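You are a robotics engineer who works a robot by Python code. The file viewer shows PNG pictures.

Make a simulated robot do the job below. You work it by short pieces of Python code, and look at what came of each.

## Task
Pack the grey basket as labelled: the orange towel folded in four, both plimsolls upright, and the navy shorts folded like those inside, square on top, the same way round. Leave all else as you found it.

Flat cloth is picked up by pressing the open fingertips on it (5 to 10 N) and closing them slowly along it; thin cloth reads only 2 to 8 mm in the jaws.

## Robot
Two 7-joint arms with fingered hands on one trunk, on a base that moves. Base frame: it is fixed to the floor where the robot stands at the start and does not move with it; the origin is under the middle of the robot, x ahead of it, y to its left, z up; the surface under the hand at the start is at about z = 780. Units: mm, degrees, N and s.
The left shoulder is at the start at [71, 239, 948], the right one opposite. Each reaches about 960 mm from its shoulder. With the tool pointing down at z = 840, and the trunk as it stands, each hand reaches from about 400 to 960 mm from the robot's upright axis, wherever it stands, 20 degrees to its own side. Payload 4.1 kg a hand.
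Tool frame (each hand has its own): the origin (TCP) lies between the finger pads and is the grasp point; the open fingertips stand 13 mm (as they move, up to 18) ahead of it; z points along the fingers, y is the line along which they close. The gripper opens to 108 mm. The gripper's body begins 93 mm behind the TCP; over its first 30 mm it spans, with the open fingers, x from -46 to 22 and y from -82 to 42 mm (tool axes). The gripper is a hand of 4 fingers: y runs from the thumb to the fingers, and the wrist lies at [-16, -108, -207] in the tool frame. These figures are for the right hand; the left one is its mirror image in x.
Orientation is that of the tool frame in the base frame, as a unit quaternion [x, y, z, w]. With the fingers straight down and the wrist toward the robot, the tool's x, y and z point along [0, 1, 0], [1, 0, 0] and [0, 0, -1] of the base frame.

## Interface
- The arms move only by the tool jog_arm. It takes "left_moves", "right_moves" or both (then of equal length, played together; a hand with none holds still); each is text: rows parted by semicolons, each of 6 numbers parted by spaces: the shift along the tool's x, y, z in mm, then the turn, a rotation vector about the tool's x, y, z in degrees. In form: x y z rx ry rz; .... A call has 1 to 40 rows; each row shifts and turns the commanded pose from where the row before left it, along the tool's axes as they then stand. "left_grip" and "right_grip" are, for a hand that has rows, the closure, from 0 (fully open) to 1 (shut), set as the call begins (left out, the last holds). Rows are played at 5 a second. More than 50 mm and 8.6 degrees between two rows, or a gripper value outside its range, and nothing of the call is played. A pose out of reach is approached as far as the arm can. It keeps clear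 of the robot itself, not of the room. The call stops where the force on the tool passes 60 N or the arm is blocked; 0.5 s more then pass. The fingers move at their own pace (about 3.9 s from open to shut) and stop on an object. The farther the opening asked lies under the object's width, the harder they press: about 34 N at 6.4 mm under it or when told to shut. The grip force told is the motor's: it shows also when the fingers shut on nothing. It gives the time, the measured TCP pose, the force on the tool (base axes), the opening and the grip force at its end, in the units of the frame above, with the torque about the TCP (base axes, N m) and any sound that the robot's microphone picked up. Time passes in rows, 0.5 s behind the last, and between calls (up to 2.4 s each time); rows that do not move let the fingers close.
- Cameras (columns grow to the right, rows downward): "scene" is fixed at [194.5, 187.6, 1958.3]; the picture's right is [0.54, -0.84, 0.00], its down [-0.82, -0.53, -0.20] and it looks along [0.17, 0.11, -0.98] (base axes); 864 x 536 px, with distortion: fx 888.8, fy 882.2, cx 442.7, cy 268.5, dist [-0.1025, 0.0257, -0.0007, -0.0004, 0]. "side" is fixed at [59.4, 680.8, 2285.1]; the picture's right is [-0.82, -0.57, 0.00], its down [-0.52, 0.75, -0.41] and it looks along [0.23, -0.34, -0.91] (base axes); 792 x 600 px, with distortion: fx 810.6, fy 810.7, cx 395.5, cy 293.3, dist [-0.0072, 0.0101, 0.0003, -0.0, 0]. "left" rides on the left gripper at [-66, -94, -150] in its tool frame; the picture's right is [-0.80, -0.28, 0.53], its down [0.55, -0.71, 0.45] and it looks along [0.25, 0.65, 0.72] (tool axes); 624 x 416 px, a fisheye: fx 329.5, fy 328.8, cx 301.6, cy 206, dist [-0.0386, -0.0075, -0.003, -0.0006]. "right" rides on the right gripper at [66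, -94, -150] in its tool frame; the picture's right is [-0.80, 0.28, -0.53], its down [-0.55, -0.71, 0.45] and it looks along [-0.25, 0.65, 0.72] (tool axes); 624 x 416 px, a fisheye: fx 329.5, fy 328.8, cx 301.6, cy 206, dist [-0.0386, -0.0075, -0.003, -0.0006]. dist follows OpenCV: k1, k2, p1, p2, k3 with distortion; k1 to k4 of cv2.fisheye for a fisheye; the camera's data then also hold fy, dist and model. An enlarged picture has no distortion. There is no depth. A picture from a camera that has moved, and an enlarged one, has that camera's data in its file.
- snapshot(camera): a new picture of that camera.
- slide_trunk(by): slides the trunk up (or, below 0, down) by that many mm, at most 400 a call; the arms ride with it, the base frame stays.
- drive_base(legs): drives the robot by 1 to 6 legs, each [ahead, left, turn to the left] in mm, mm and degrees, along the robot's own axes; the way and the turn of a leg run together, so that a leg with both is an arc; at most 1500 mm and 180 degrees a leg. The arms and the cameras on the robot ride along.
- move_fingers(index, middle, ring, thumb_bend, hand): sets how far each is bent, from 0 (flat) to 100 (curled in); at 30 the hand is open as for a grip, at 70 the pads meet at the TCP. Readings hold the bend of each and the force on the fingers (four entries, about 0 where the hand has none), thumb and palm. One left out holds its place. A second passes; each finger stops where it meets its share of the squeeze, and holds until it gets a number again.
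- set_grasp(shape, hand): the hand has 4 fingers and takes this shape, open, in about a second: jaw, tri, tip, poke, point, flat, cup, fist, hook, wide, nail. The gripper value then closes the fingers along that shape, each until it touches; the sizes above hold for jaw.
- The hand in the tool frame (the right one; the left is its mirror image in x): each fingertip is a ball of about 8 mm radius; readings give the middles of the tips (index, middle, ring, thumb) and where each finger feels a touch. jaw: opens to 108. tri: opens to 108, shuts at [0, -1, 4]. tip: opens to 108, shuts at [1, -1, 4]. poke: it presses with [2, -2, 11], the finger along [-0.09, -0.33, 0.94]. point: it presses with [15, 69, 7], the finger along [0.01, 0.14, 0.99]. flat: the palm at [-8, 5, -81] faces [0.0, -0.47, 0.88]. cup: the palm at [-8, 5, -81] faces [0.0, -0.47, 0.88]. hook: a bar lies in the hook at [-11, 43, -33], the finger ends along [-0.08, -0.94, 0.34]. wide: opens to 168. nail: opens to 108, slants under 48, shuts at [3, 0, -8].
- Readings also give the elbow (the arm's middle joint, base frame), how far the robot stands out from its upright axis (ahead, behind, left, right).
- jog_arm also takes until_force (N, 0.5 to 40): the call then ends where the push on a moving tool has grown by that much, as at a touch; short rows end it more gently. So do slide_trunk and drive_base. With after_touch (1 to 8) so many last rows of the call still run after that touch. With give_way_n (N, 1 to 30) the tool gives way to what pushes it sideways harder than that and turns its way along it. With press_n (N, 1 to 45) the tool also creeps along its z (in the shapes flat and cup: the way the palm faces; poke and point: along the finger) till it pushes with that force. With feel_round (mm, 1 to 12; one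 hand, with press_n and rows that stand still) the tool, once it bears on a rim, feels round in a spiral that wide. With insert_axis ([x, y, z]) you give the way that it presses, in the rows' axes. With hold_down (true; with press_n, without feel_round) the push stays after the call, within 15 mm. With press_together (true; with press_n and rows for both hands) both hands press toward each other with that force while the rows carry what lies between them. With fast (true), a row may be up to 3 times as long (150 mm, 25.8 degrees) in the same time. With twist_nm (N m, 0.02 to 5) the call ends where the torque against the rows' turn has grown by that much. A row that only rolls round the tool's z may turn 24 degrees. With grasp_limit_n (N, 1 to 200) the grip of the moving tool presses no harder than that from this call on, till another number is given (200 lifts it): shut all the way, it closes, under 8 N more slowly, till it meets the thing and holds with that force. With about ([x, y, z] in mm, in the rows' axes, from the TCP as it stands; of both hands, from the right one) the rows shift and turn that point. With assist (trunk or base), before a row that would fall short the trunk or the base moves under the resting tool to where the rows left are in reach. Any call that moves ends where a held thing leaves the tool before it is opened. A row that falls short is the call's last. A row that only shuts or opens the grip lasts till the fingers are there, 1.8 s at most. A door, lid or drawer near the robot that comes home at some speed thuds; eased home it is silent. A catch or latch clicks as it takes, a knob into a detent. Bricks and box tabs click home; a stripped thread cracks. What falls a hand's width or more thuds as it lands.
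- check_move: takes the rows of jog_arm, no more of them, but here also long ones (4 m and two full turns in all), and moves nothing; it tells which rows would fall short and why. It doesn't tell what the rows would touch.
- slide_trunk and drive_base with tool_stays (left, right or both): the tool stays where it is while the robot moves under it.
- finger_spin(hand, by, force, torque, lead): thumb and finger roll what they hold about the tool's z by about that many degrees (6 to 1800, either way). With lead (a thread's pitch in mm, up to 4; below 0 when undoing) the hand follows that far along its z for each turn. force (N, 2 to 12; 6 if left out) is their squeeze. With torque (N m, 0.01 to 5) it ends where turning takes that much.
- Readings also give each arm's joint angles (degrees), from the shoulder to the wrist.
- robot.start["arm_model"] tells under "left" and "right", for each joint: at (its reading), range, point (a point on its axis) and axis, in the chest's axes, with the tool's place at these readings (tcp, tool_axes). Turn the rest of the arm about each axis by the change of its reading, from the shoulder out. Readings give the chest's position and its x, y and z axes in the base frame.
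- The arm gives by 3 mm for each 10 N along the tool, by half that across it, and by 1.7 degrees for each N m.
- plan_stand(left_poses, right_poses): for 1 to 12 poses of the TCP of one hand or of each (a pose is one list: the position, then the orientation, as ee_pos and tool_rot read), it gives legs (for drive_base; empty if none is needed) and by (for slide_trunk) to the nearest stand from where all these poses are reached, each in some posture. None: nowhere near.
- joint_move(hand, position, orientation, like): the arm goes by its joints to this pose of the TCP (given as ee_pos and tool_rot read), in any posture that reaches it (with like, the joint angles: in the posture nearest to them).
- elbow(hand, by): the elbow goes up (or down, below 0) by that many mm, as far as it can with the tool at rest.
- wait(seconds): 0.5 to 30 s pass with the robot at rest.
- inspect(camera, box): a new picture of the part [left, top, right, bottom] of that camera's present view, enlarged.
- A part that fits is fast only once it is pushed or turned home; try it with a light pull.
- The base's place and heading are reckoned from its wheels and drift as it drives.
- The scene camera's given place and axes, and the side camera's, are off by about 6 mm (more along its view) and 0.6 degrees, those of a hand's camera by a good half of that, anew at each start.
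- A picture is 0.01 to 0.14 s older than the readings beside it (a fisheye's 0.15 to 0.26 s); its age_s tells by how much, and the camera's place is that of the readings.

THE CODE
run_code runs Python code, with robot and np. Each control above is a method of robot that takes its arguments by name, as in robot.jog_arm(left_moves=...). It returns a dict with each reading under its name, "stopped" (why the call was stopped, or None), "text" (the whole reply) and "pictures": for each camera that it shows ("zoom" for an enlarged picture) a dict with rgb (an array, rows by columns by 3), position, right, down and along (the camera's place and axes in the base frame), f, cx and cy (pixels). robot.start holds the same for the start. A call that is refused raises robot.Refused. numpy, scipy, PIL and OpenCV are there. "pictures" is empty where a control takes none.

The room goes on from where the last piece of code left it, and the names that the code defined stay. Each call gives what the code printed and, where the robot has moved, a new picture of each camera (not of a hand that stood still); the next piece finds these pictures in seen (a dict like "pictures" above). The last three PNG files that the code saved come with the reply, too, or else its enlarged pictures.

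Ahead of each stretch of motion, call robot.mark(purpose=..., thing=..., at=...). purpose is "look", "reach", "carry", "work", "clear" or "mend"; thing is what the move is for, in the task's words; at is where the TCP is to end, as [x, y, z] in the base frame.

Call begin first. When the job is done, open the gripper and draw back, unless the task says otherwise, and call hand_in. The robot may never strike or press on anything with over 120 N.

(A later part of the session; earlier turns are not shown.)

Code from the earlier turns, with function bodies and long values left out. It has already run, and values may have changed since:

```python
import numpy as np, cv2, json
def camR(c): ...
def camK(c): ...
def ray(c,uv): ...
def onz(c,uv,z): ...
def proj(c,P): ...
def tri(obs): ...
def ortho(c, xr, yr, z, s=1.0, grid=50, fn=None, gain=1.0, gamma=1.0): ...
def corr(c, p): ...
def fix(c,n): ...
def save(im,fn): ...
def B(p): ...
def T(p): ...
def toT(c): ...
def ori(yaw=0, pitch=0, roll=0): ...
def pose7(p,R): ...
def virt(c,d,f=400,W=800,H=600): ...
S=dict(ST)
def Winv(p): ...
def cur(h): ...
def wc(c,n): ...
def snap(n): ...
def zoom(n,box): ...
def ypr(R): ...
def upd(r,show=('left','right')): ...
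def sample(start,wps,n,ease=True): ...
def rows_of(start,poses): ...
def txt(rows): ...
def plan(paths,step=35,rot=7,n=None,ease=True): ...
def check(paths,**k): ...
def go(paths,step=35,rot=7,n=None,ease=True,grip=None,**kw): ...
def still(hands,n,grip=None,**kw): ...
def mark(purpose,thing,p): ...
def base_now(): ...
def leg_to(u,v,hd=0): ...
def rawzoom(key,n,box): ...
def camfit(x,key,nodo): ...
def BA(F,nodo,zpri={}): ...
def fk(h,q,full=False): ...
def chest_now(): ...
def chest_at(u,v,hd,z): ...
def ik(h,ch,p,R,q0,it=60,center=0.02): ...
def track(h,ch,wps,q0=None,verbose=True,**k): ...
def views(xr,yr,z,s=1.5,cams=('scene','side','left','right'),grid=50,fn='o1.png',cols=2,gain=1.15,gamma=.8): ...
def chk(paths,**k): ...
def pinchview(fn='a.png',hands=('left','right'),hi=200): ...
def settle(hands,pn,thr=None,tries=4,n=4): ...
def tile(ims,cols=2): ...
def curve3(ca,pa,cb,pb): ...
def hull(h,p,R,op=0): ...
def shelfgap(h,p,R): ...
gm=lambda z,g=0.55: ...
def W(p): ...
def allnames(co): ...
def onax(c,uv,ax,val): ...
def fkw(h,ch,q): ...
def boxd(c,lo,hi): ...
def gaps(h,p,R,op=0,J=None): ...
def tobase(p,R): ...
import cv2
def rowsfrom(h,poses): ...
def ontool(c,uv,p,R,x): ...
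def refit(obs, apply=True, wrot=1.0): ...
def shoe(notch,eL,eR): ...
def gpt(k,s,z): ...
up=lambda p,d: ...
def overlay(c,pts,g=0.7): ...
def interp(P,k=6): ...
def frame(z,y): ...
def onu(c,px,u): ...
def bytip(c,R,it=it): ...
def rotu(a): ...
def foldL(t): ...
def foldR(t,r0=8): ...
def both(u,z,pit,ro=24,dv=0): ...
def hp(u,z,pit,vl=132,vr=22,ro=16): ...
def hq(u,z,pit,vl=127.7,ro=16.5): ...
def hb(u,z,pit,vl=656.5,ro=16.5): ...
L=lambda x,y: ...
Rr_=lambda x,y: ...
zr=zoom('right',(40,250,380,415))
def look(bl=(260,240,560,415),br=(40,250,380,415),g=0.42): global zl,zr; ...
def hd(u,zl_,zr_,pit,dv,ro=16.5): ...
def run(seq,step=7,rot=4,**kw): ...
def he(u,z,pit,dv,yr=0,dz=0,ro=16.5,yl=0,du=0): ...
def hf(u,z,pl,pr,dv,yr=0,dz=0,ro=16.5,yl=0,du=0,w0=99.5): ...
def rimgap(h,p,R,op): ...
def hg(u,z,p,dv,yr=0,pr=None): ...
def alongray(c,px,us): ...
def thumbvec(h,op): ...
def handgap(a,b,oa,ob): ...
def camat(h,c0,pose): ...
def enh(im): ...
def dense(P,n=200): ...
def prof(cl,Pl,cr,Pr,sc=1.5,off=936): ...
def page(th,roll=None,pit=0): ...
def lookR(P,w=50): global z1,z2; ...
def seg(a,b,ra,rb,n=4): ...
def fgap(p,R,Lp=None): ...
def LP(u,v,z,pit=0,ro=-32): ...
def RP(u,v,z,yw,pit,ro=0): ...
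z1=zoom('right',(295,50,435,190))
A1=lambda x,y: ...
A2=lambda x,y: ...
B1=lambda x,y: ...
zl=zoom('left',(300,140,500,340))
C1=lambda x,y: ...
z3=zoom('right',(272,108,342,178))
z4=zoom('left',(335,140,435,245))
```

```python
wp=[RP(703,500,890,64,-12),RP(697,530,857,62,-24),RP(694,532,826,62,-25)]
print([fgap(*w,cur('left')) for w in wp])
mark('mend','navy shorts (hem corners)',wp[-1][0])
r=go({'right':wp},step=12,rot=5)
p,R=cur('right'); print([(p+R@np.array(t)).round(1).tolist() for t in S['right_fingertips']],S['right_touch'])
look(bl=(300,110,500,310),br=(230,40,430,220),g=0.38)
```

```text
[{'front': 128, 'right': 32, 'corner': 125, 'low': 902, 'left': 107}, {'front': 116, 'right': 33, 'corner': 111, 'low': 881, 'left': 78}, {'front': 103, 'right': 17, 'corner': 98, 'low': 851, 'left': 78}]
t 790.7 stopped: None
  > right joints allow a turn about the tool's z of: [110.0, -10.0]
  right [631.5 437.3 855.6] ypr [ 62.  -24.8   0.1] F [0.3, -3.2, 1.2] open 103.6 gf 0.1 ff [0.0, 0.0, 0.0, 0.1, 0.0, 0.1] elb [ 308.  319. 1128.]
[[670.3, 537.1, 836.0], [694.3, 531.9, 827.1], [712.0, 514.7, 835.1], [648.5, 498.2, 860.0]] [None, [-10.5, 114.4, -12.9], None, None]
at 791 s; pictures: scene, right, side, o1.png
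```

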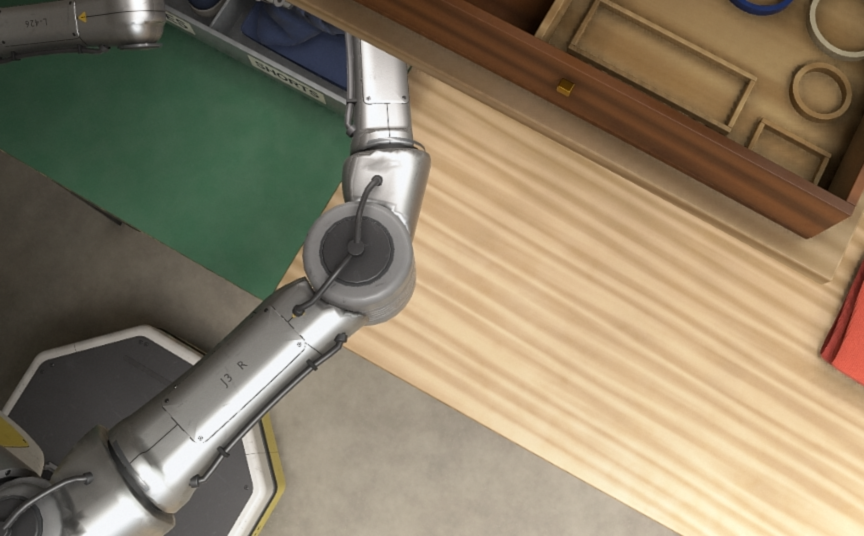

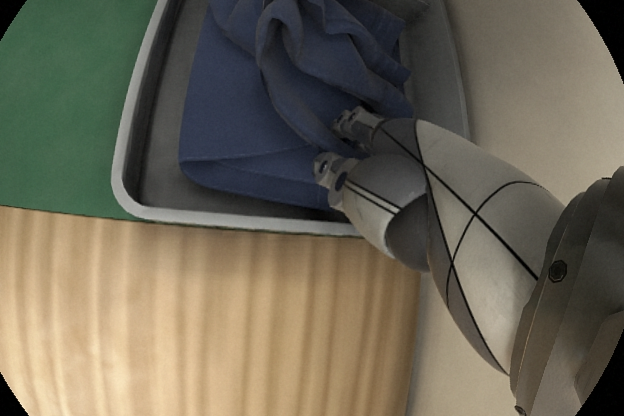

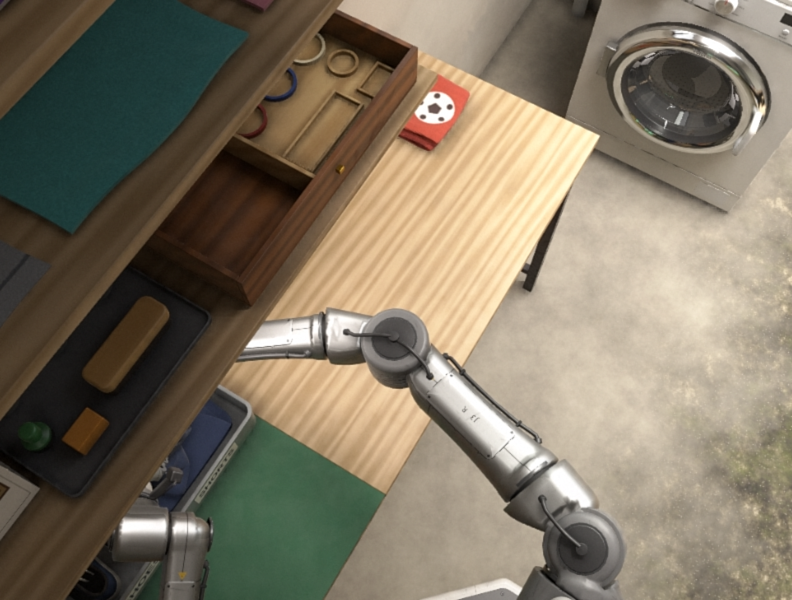

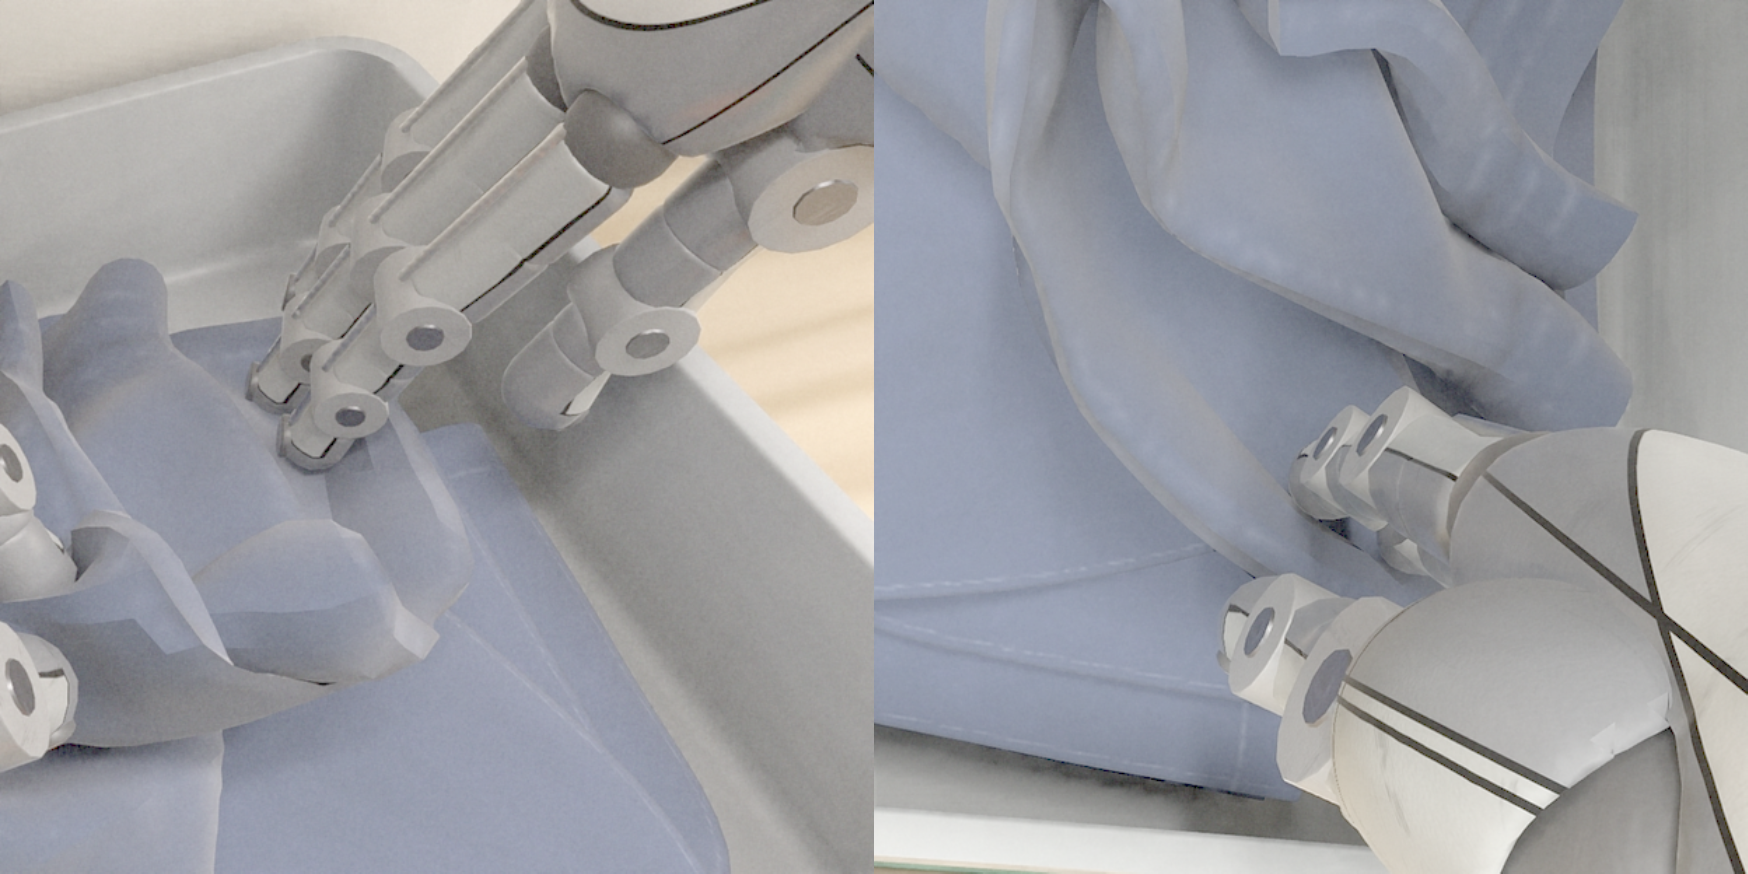

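```python
seqE=[(LP(613,615,893,0,-28),RP(691,532,824.5,62,-25)),(LP(617,598,896,0,-27),RP(681,530,824.5,62,-25)),(LP(620,580,892,0,-25),RP(672,528,824.5,63,-25))]
print([fgap(*r_,l) for l,r_ in seqE])
mark('mend','navy shorts',seqE[-1][0][0])
r=run(seqE,step=6,rot=3)
p,R=cur('right'); print([(p+R@np.array(t)).round(1).tolist() for t in S['right_fingertips']],S['right_touch'])
a=snap('left'); b=snap('right')
save(tile([cv2.resize(gm(a,0.42),None,fx=1.5,fy=1.5),cv2.resize(gm(b,0.42),None,fx=1.5,fy=1.5)]),'o0.png')
o=views((510,800),(450,740),822,s=2.6,grid=50,gain=1.2,gamma=.5)
```

```text
[{'front': 100, 'right': 17, 'corner': 94, 'low': 849, 'left': 69}, {'front': 90, 'right': 15, 'corner': 85, 'low': 849, 'left': 51}, {'front': 83, 'right': 12, 'corner': 77, 'low': 849, 'left': 33}]
10 ['every row is in reach']
t 793.2 stopped: None
  > left joints allow a turn about the tool's z of: [90.0, -80.0]
  > right joints allow a turn about the tool's z of: [80.0, -20.0]
  left [619.8 580.1 891.6] ypr [ -0.4   0.4 -24.7] F [-1.2, 2.9, 3.8] open 2.2 gf 12.3 ff [0.0, 0.0, 0.0, 0.0, 0.0, 0.0] elb [293. 934. 982.]
  right [611.2 431.3 854.3] ypr [ 62.7 -24.9  -0.3] F [1.6, -3.1, 1.3] open 103.6 gf 0.1 ff [0.0, 0.1, 0.0, 0.0, 0.0, 0.0] elb [ 296.  287. 1130.]
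[[648.5, 531.6, 834.4], [672.1, 526.8, 825.6], [691.9, 510.0, 833.2], [627.2, 492.5, 858.5]] [None, [-10.5, 114.4, -12.9], None, None]
at 793 s; pictures: scene, right, left, side, o0.png, o1.png
```

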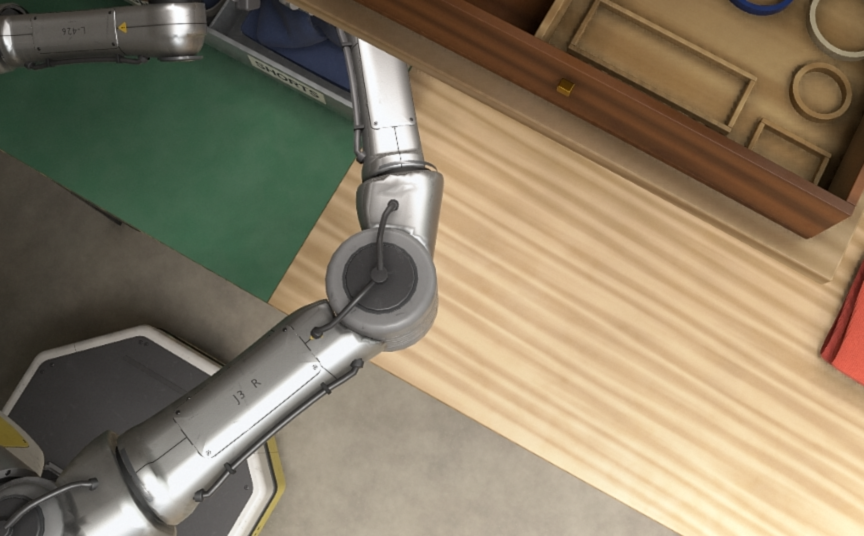

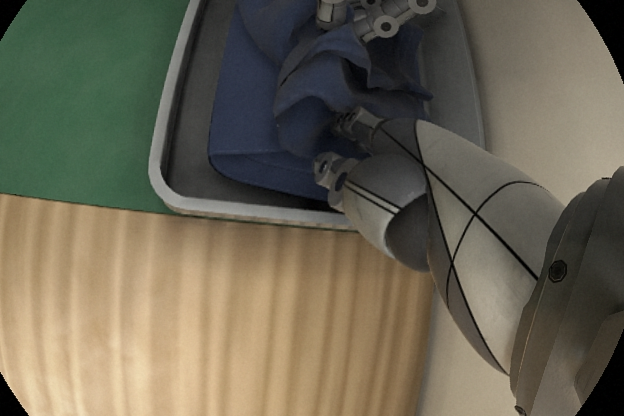

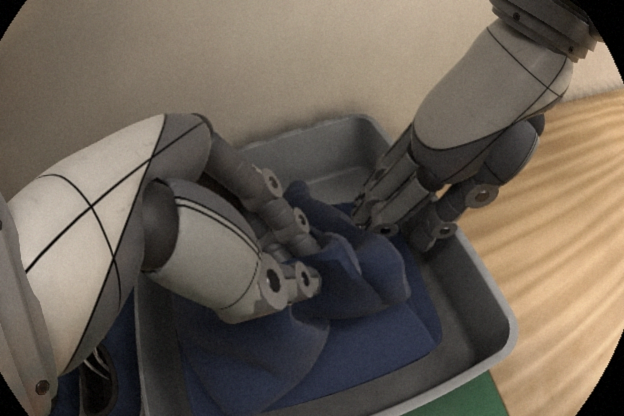

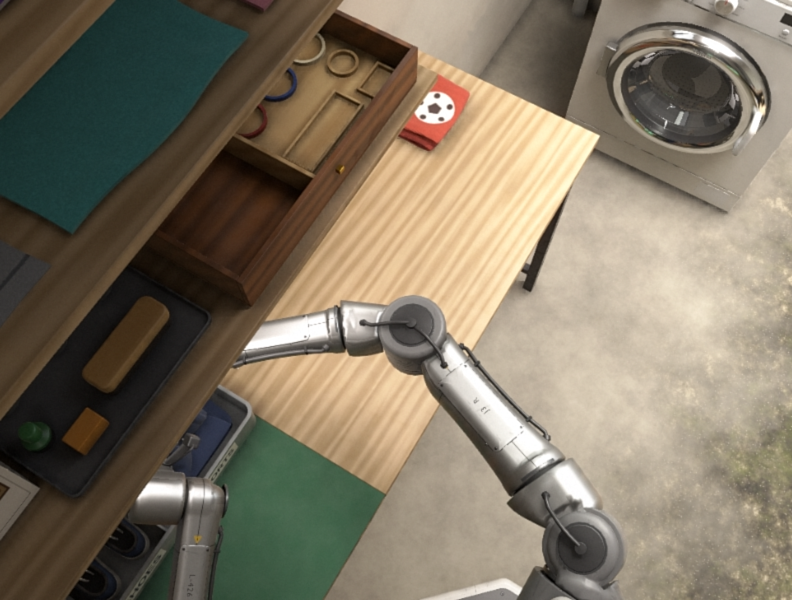

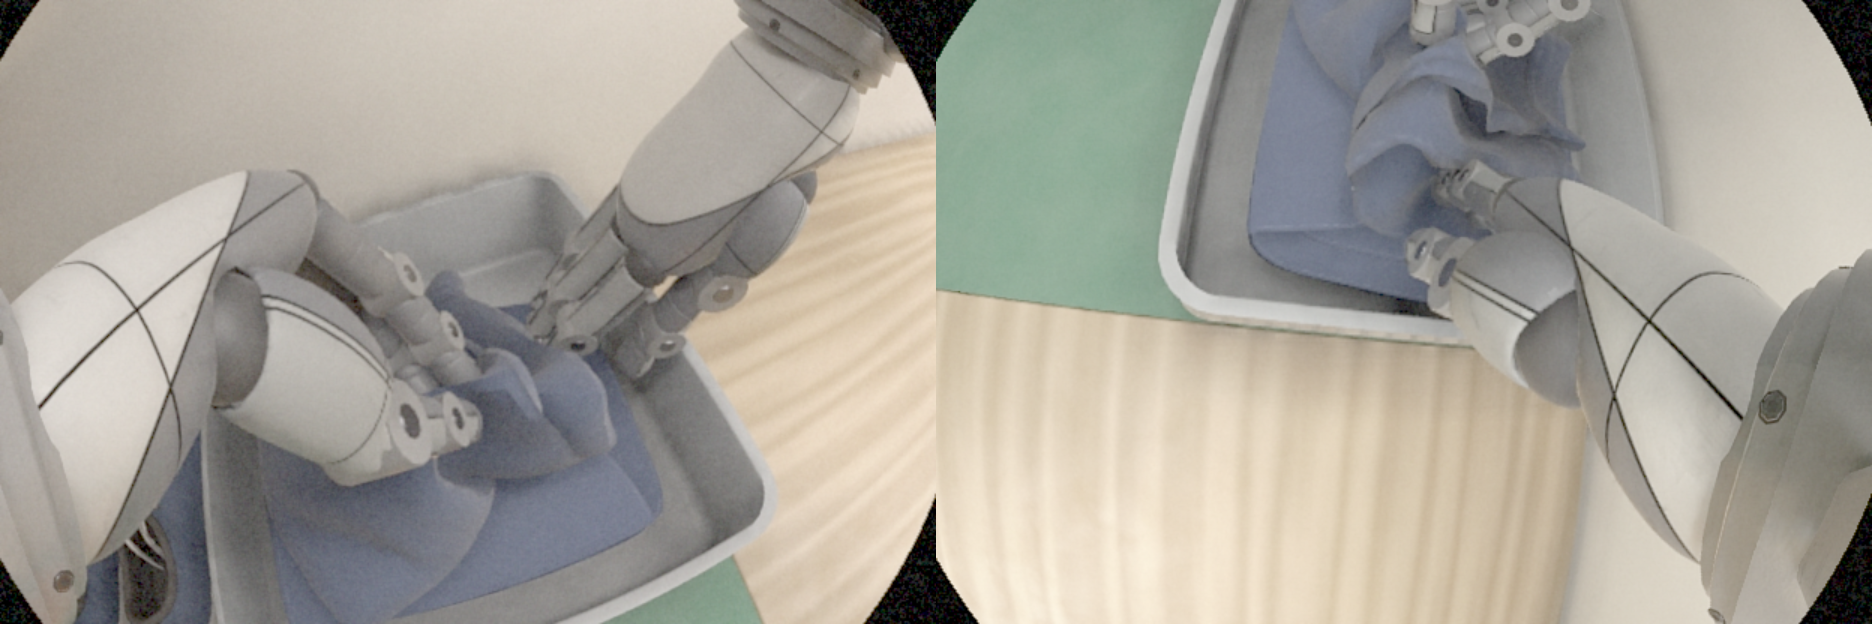

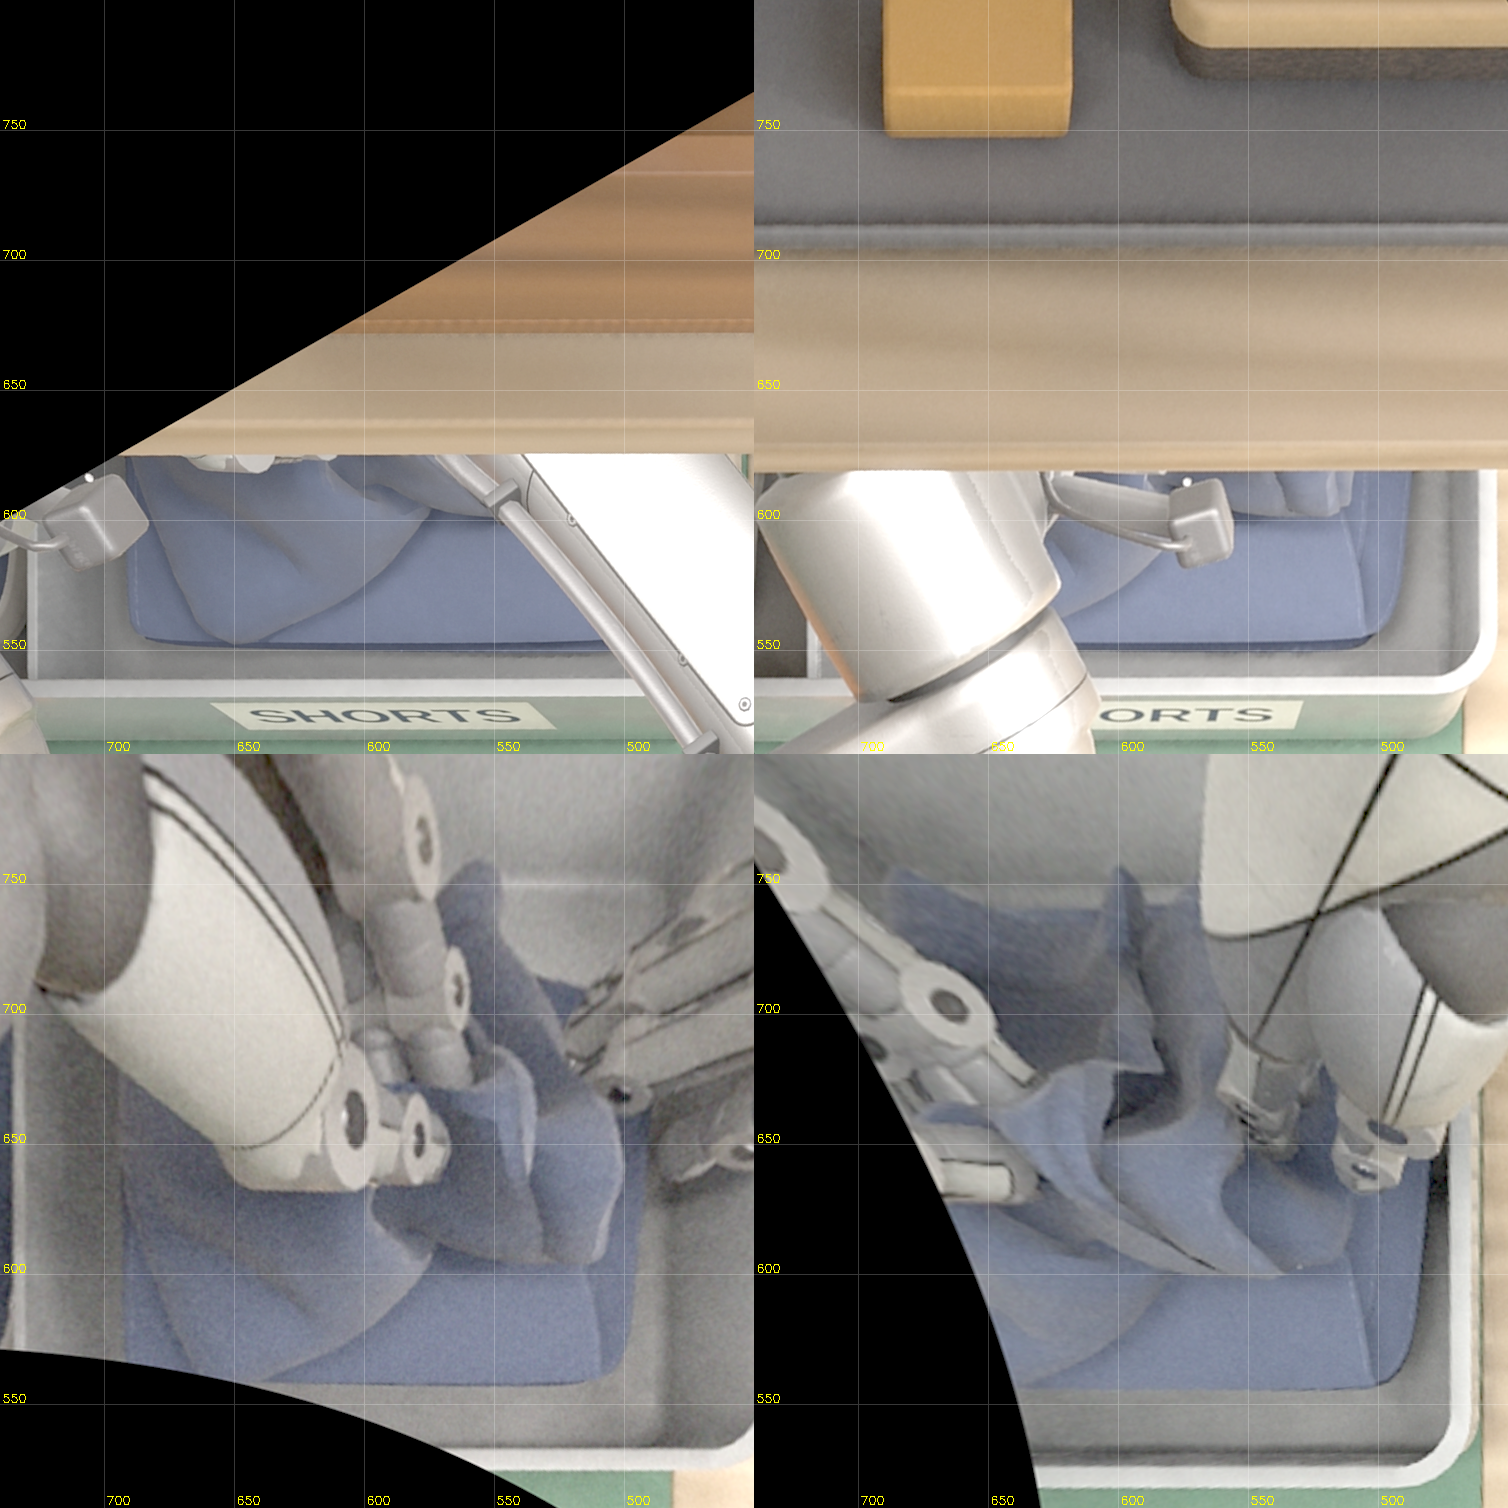

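```python
Rn=cur('right')
wp=[LP(619,572,875,0,-22),LP(617,566,857,0,-19),LP(616,564,841,0,-16)]
print([fgap(*Rn,l)['left'] for l in wp],[rimgap('left',*l,45) for l in wp[-1:]])
mark('mend','navy shorts',wp[-1][0])
if min(fgap(*Rn,l)['left'] for l in wp)>=12:
    r=go({'left':wp},step=7,rot=3)
look(bl=(170,130,480,415),br=(190,10,440,220),g=0.40)
```

```text
[23, 16, 13] [{'front': (28, 7), 'right': (77, 0), 'div': (91, 4), 'far': (113, 3)}]
t 795.8 stopped: None
  > left joints allow a turn about the tool's z of: [90.0, -60.0]
  left [616.1 563.4 843.9] ypr [ -0.2  -0.1 -16.3] F [0.0, 2.8, 8.3] open 2.5 gf 12.0 ff [0.0, 0.0, 0.0, 0.0, 0.1, 0.0] elb [293. 899. 979.]
at 796 s; pictures: scene, right, left, side, o1.png
```

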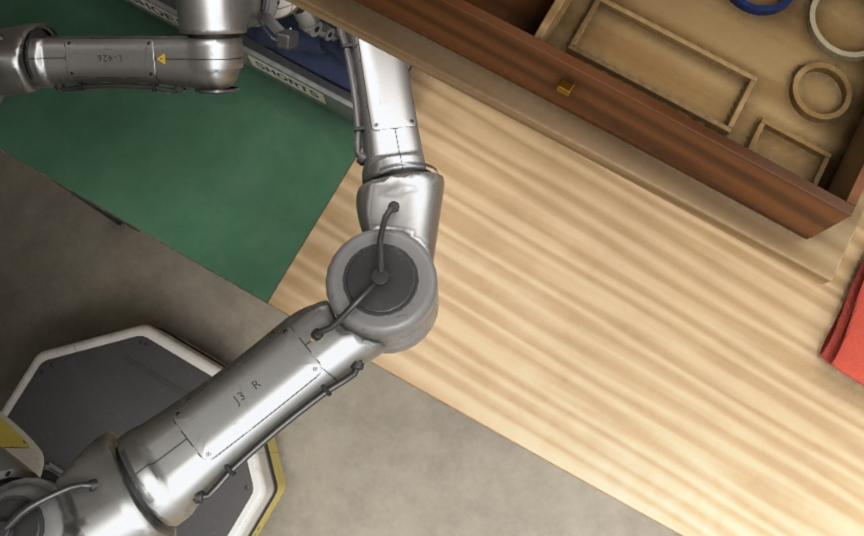

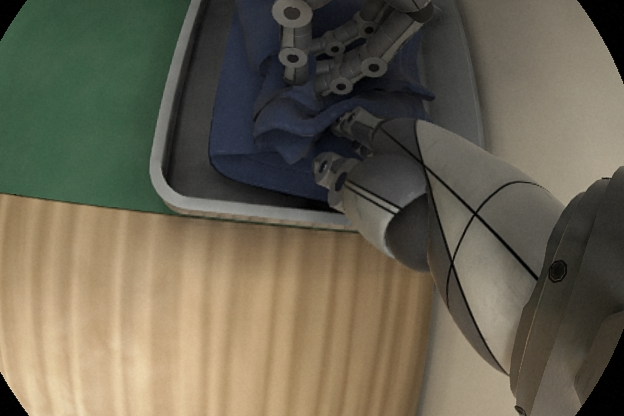

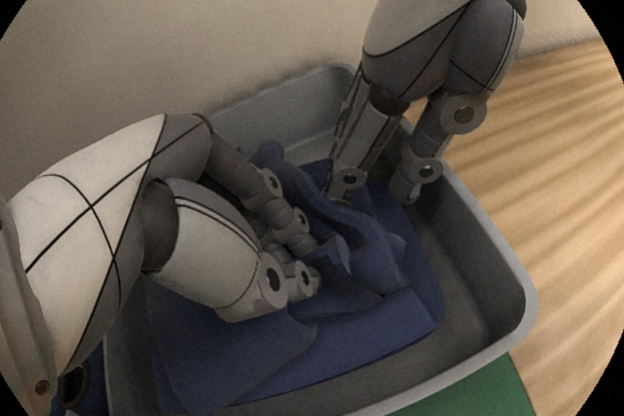

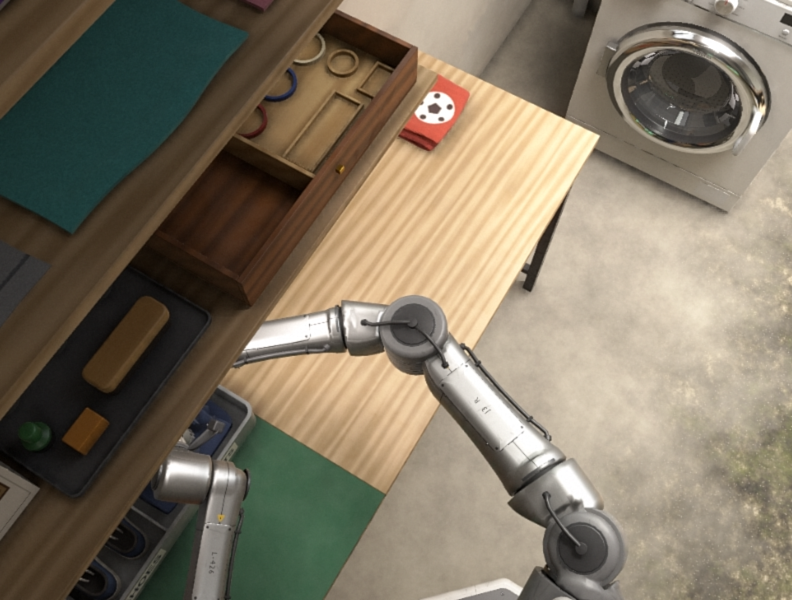

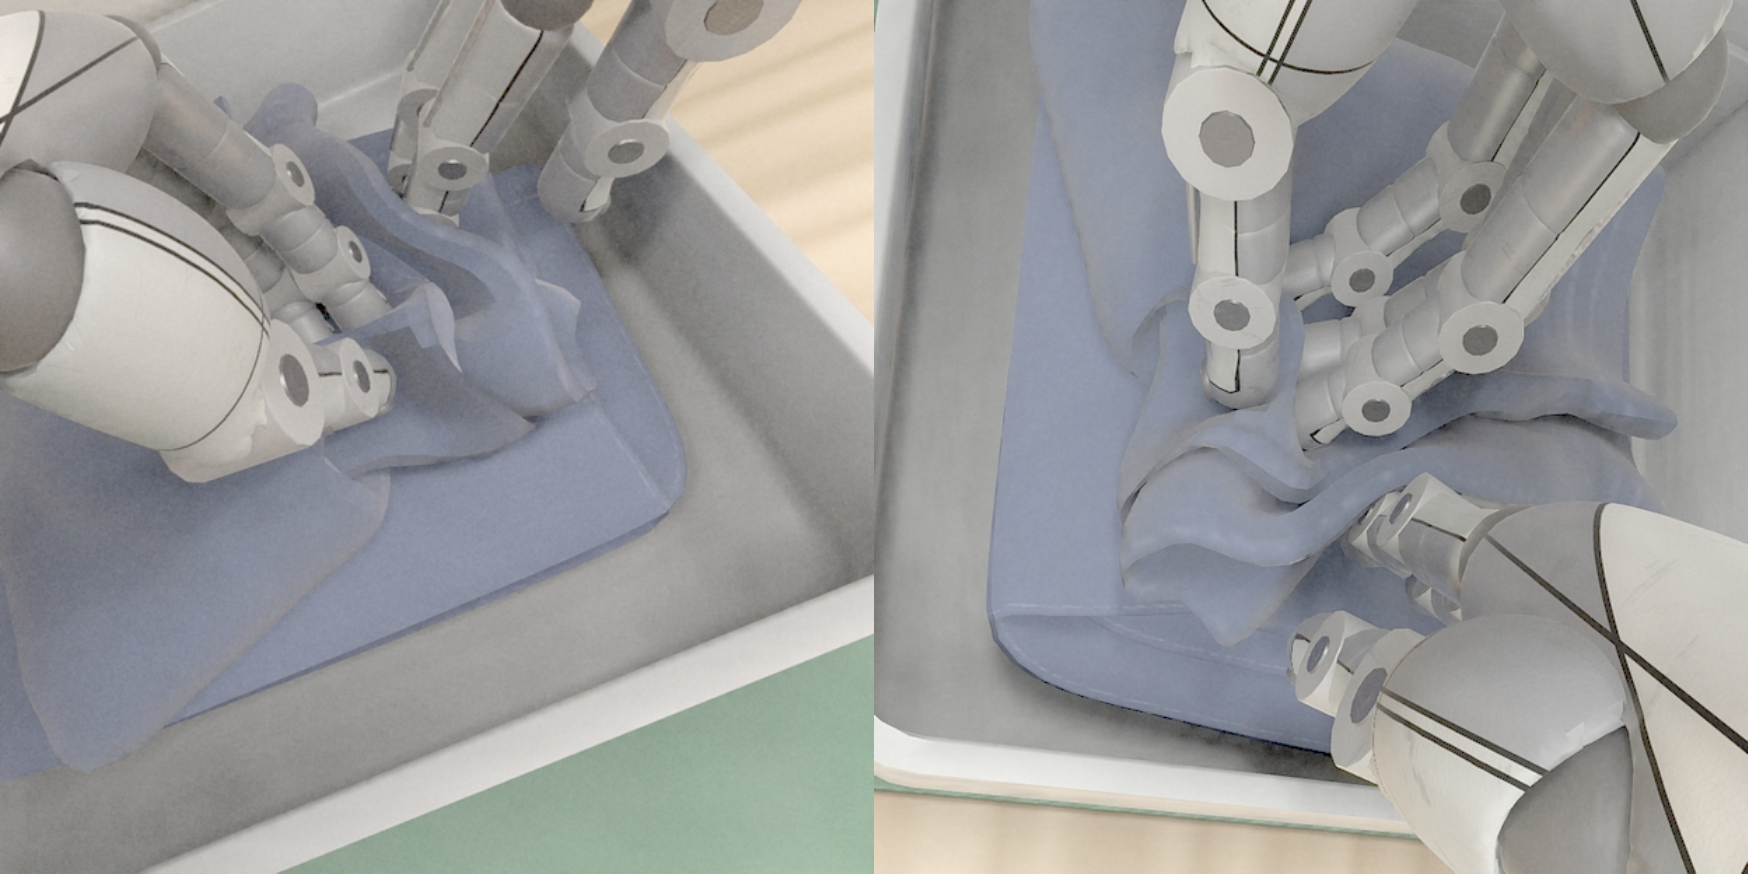

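```python
mark('clear','navy shorts',(625,700,915))
r=go({'left':[LP(616,564,850,0,-16),LP(615,565,856,0,-16)]},n=5,ease=False,grip={'left':0.7})
seqF=[(LP(615,570,885,0,-14),RP(676,520,850,62,-24)),(LP(618,630,912,0,-10),RP(695,495,895,58,-14)),((np.array((625,715,915.)),ori(-10,0,-7)),RP(735,500,945,46,2))]
print([fgap(*r_,l) for l,r_ in seqF])
r=run(seqF,step=18,rot=5)
look(bl=(290,110,560,370),br=(60,70,330,340),g=0.45)
```

```text
t 798.0 stopped: None
  > left joints allow a turn about the tool's z of: [90.0, -60.0]
  left [614.5 565.2 853.2] ypr [  0.2   0.1 -15.6] F [0.4, 3.5, 0.8] open 29.7 gf 2.9 ff [0.0, 0.1, 0.1, 0.1, 0.0, 0.1] elb [294. 901. 982.]
[{'front': 94, 'right': 21, 'corner': 89, 'low': 874, 'left': 28}, {'front': 121, 'right': 36, 'corner': 117, 'low': 909, 'left': 109}, {'front': 155, 'right': 83, 'corner': 154, 'low': 943, 'left': 175}]
15 ['every row is in reach']
t 801.9 stopped: None
  > left joints allow a turn about the tool's z of: [90.0, -100.0]
  > right joints allow a turn about the tool's z of: [150.0, -40.0]
  left [624.9 715.  914.2] ypr [-10.1  -0.2  -7.1] F [0.3, 0.8, 1.8] open 31.1 gf 0.1 ff [0.0, 0.0, 0.1, 0.0, 0.1, 0.0] elb [ 295. 1014. 1025.]
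  right [648.1 425.7 919.4] ypr [46.2  1.3  0.2] F [0.3, -2.8, 0.2] open 0.0 gf 0.0 ff [0.0, 0.0, 0.0, 0.0, 0.0, 0.1] elb [ 254.  212. 1135.]
at 802 s; pictures: scene, right, left, side, o1.png
```

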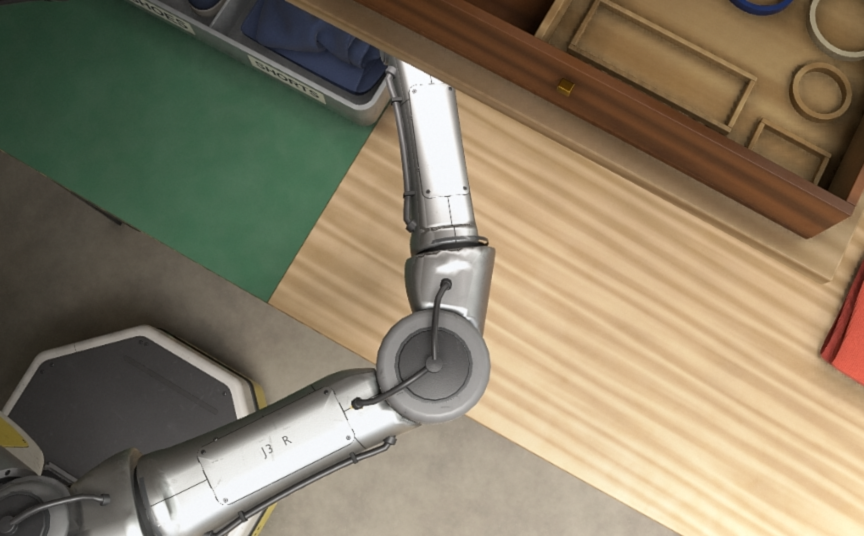

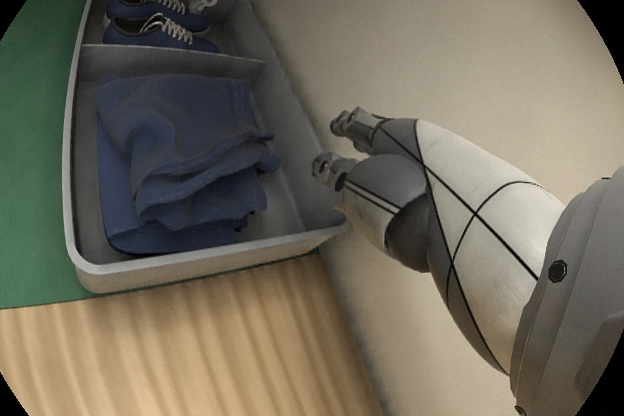

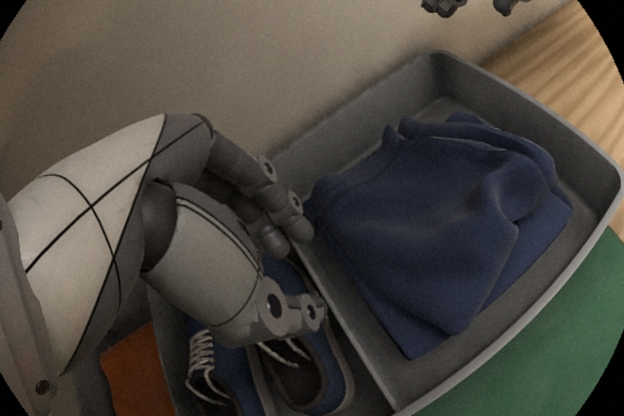

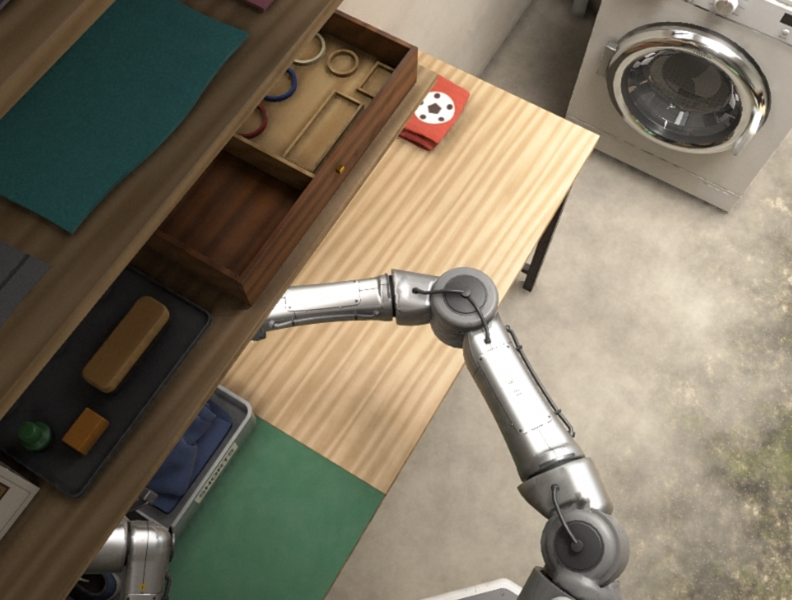

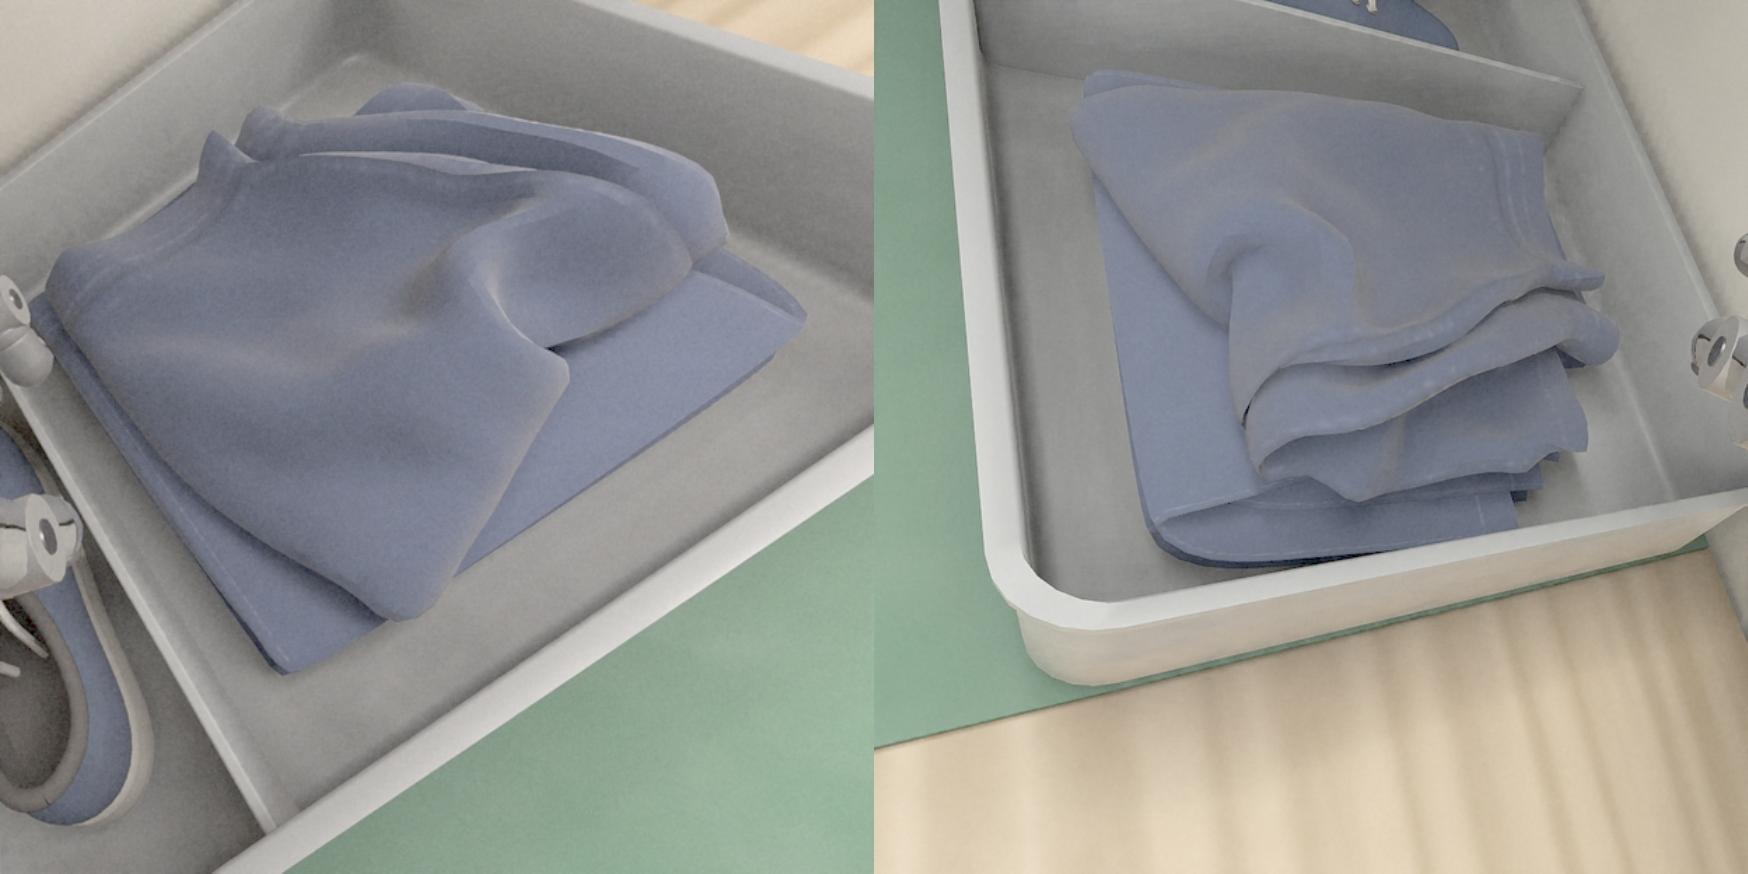

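```python
o=views((510,800),(450,740),828,s=2.6,grid=50,gain=1.2,gamma=.5)
F_={'waist top R':((212,133),(1603,282)),'waist inner R':((265,108),(1618,345)),'hem corner':((420,85),(1586,450)),'inner crease R':((727,235),(1262,462)),
    'outer crease R':((690,262),(1247,415)),'crease L':((405,615),(1073,112)),'waist L':((60,252),(1541,135)),'pleat':((568,372),(1226,325)),'pleat top':((470,245),(1262,240))}
for n_,(a,b) in F_.items(): print(n_,tri([(zl,L(*a)),(zr,Rr_(*b))]))
z3=zoom('right',(120,140,285,260)); save(enh(cv2.resize(gm(z3,0.36),None,fx=2,fy=2)),'o2.png')
```

```text
waist top R (array([743.7, 584.6, 841.1]), [0.5, 0.5])
waist inner R (array([745.6, 555.6, 831.5]), [1.0, 1.0])
hem corner (array([708.6, 506.1, 826.4]), [2.9, 2.9])
inner crease R (array([586.6, 512.3, 833.5]), [1.5, 1.5])
outer crease R (array([585.3, 527.8, 836.4]), [0.9, 0.9])
crease L (array([555.3, 660.8, 823.8]), [0.2, 0.2])
waist L (array([740.1, 672.2, 843.6]), [0.7, 0.7])
pleat (array([585.8, 570.9, 822.6]), [3.0, 3.0])
pleat top (array([605. , 577.8, 866.1]), [10.5, 10.5])
at 802 s; pictures: o1.png, o2.png
```

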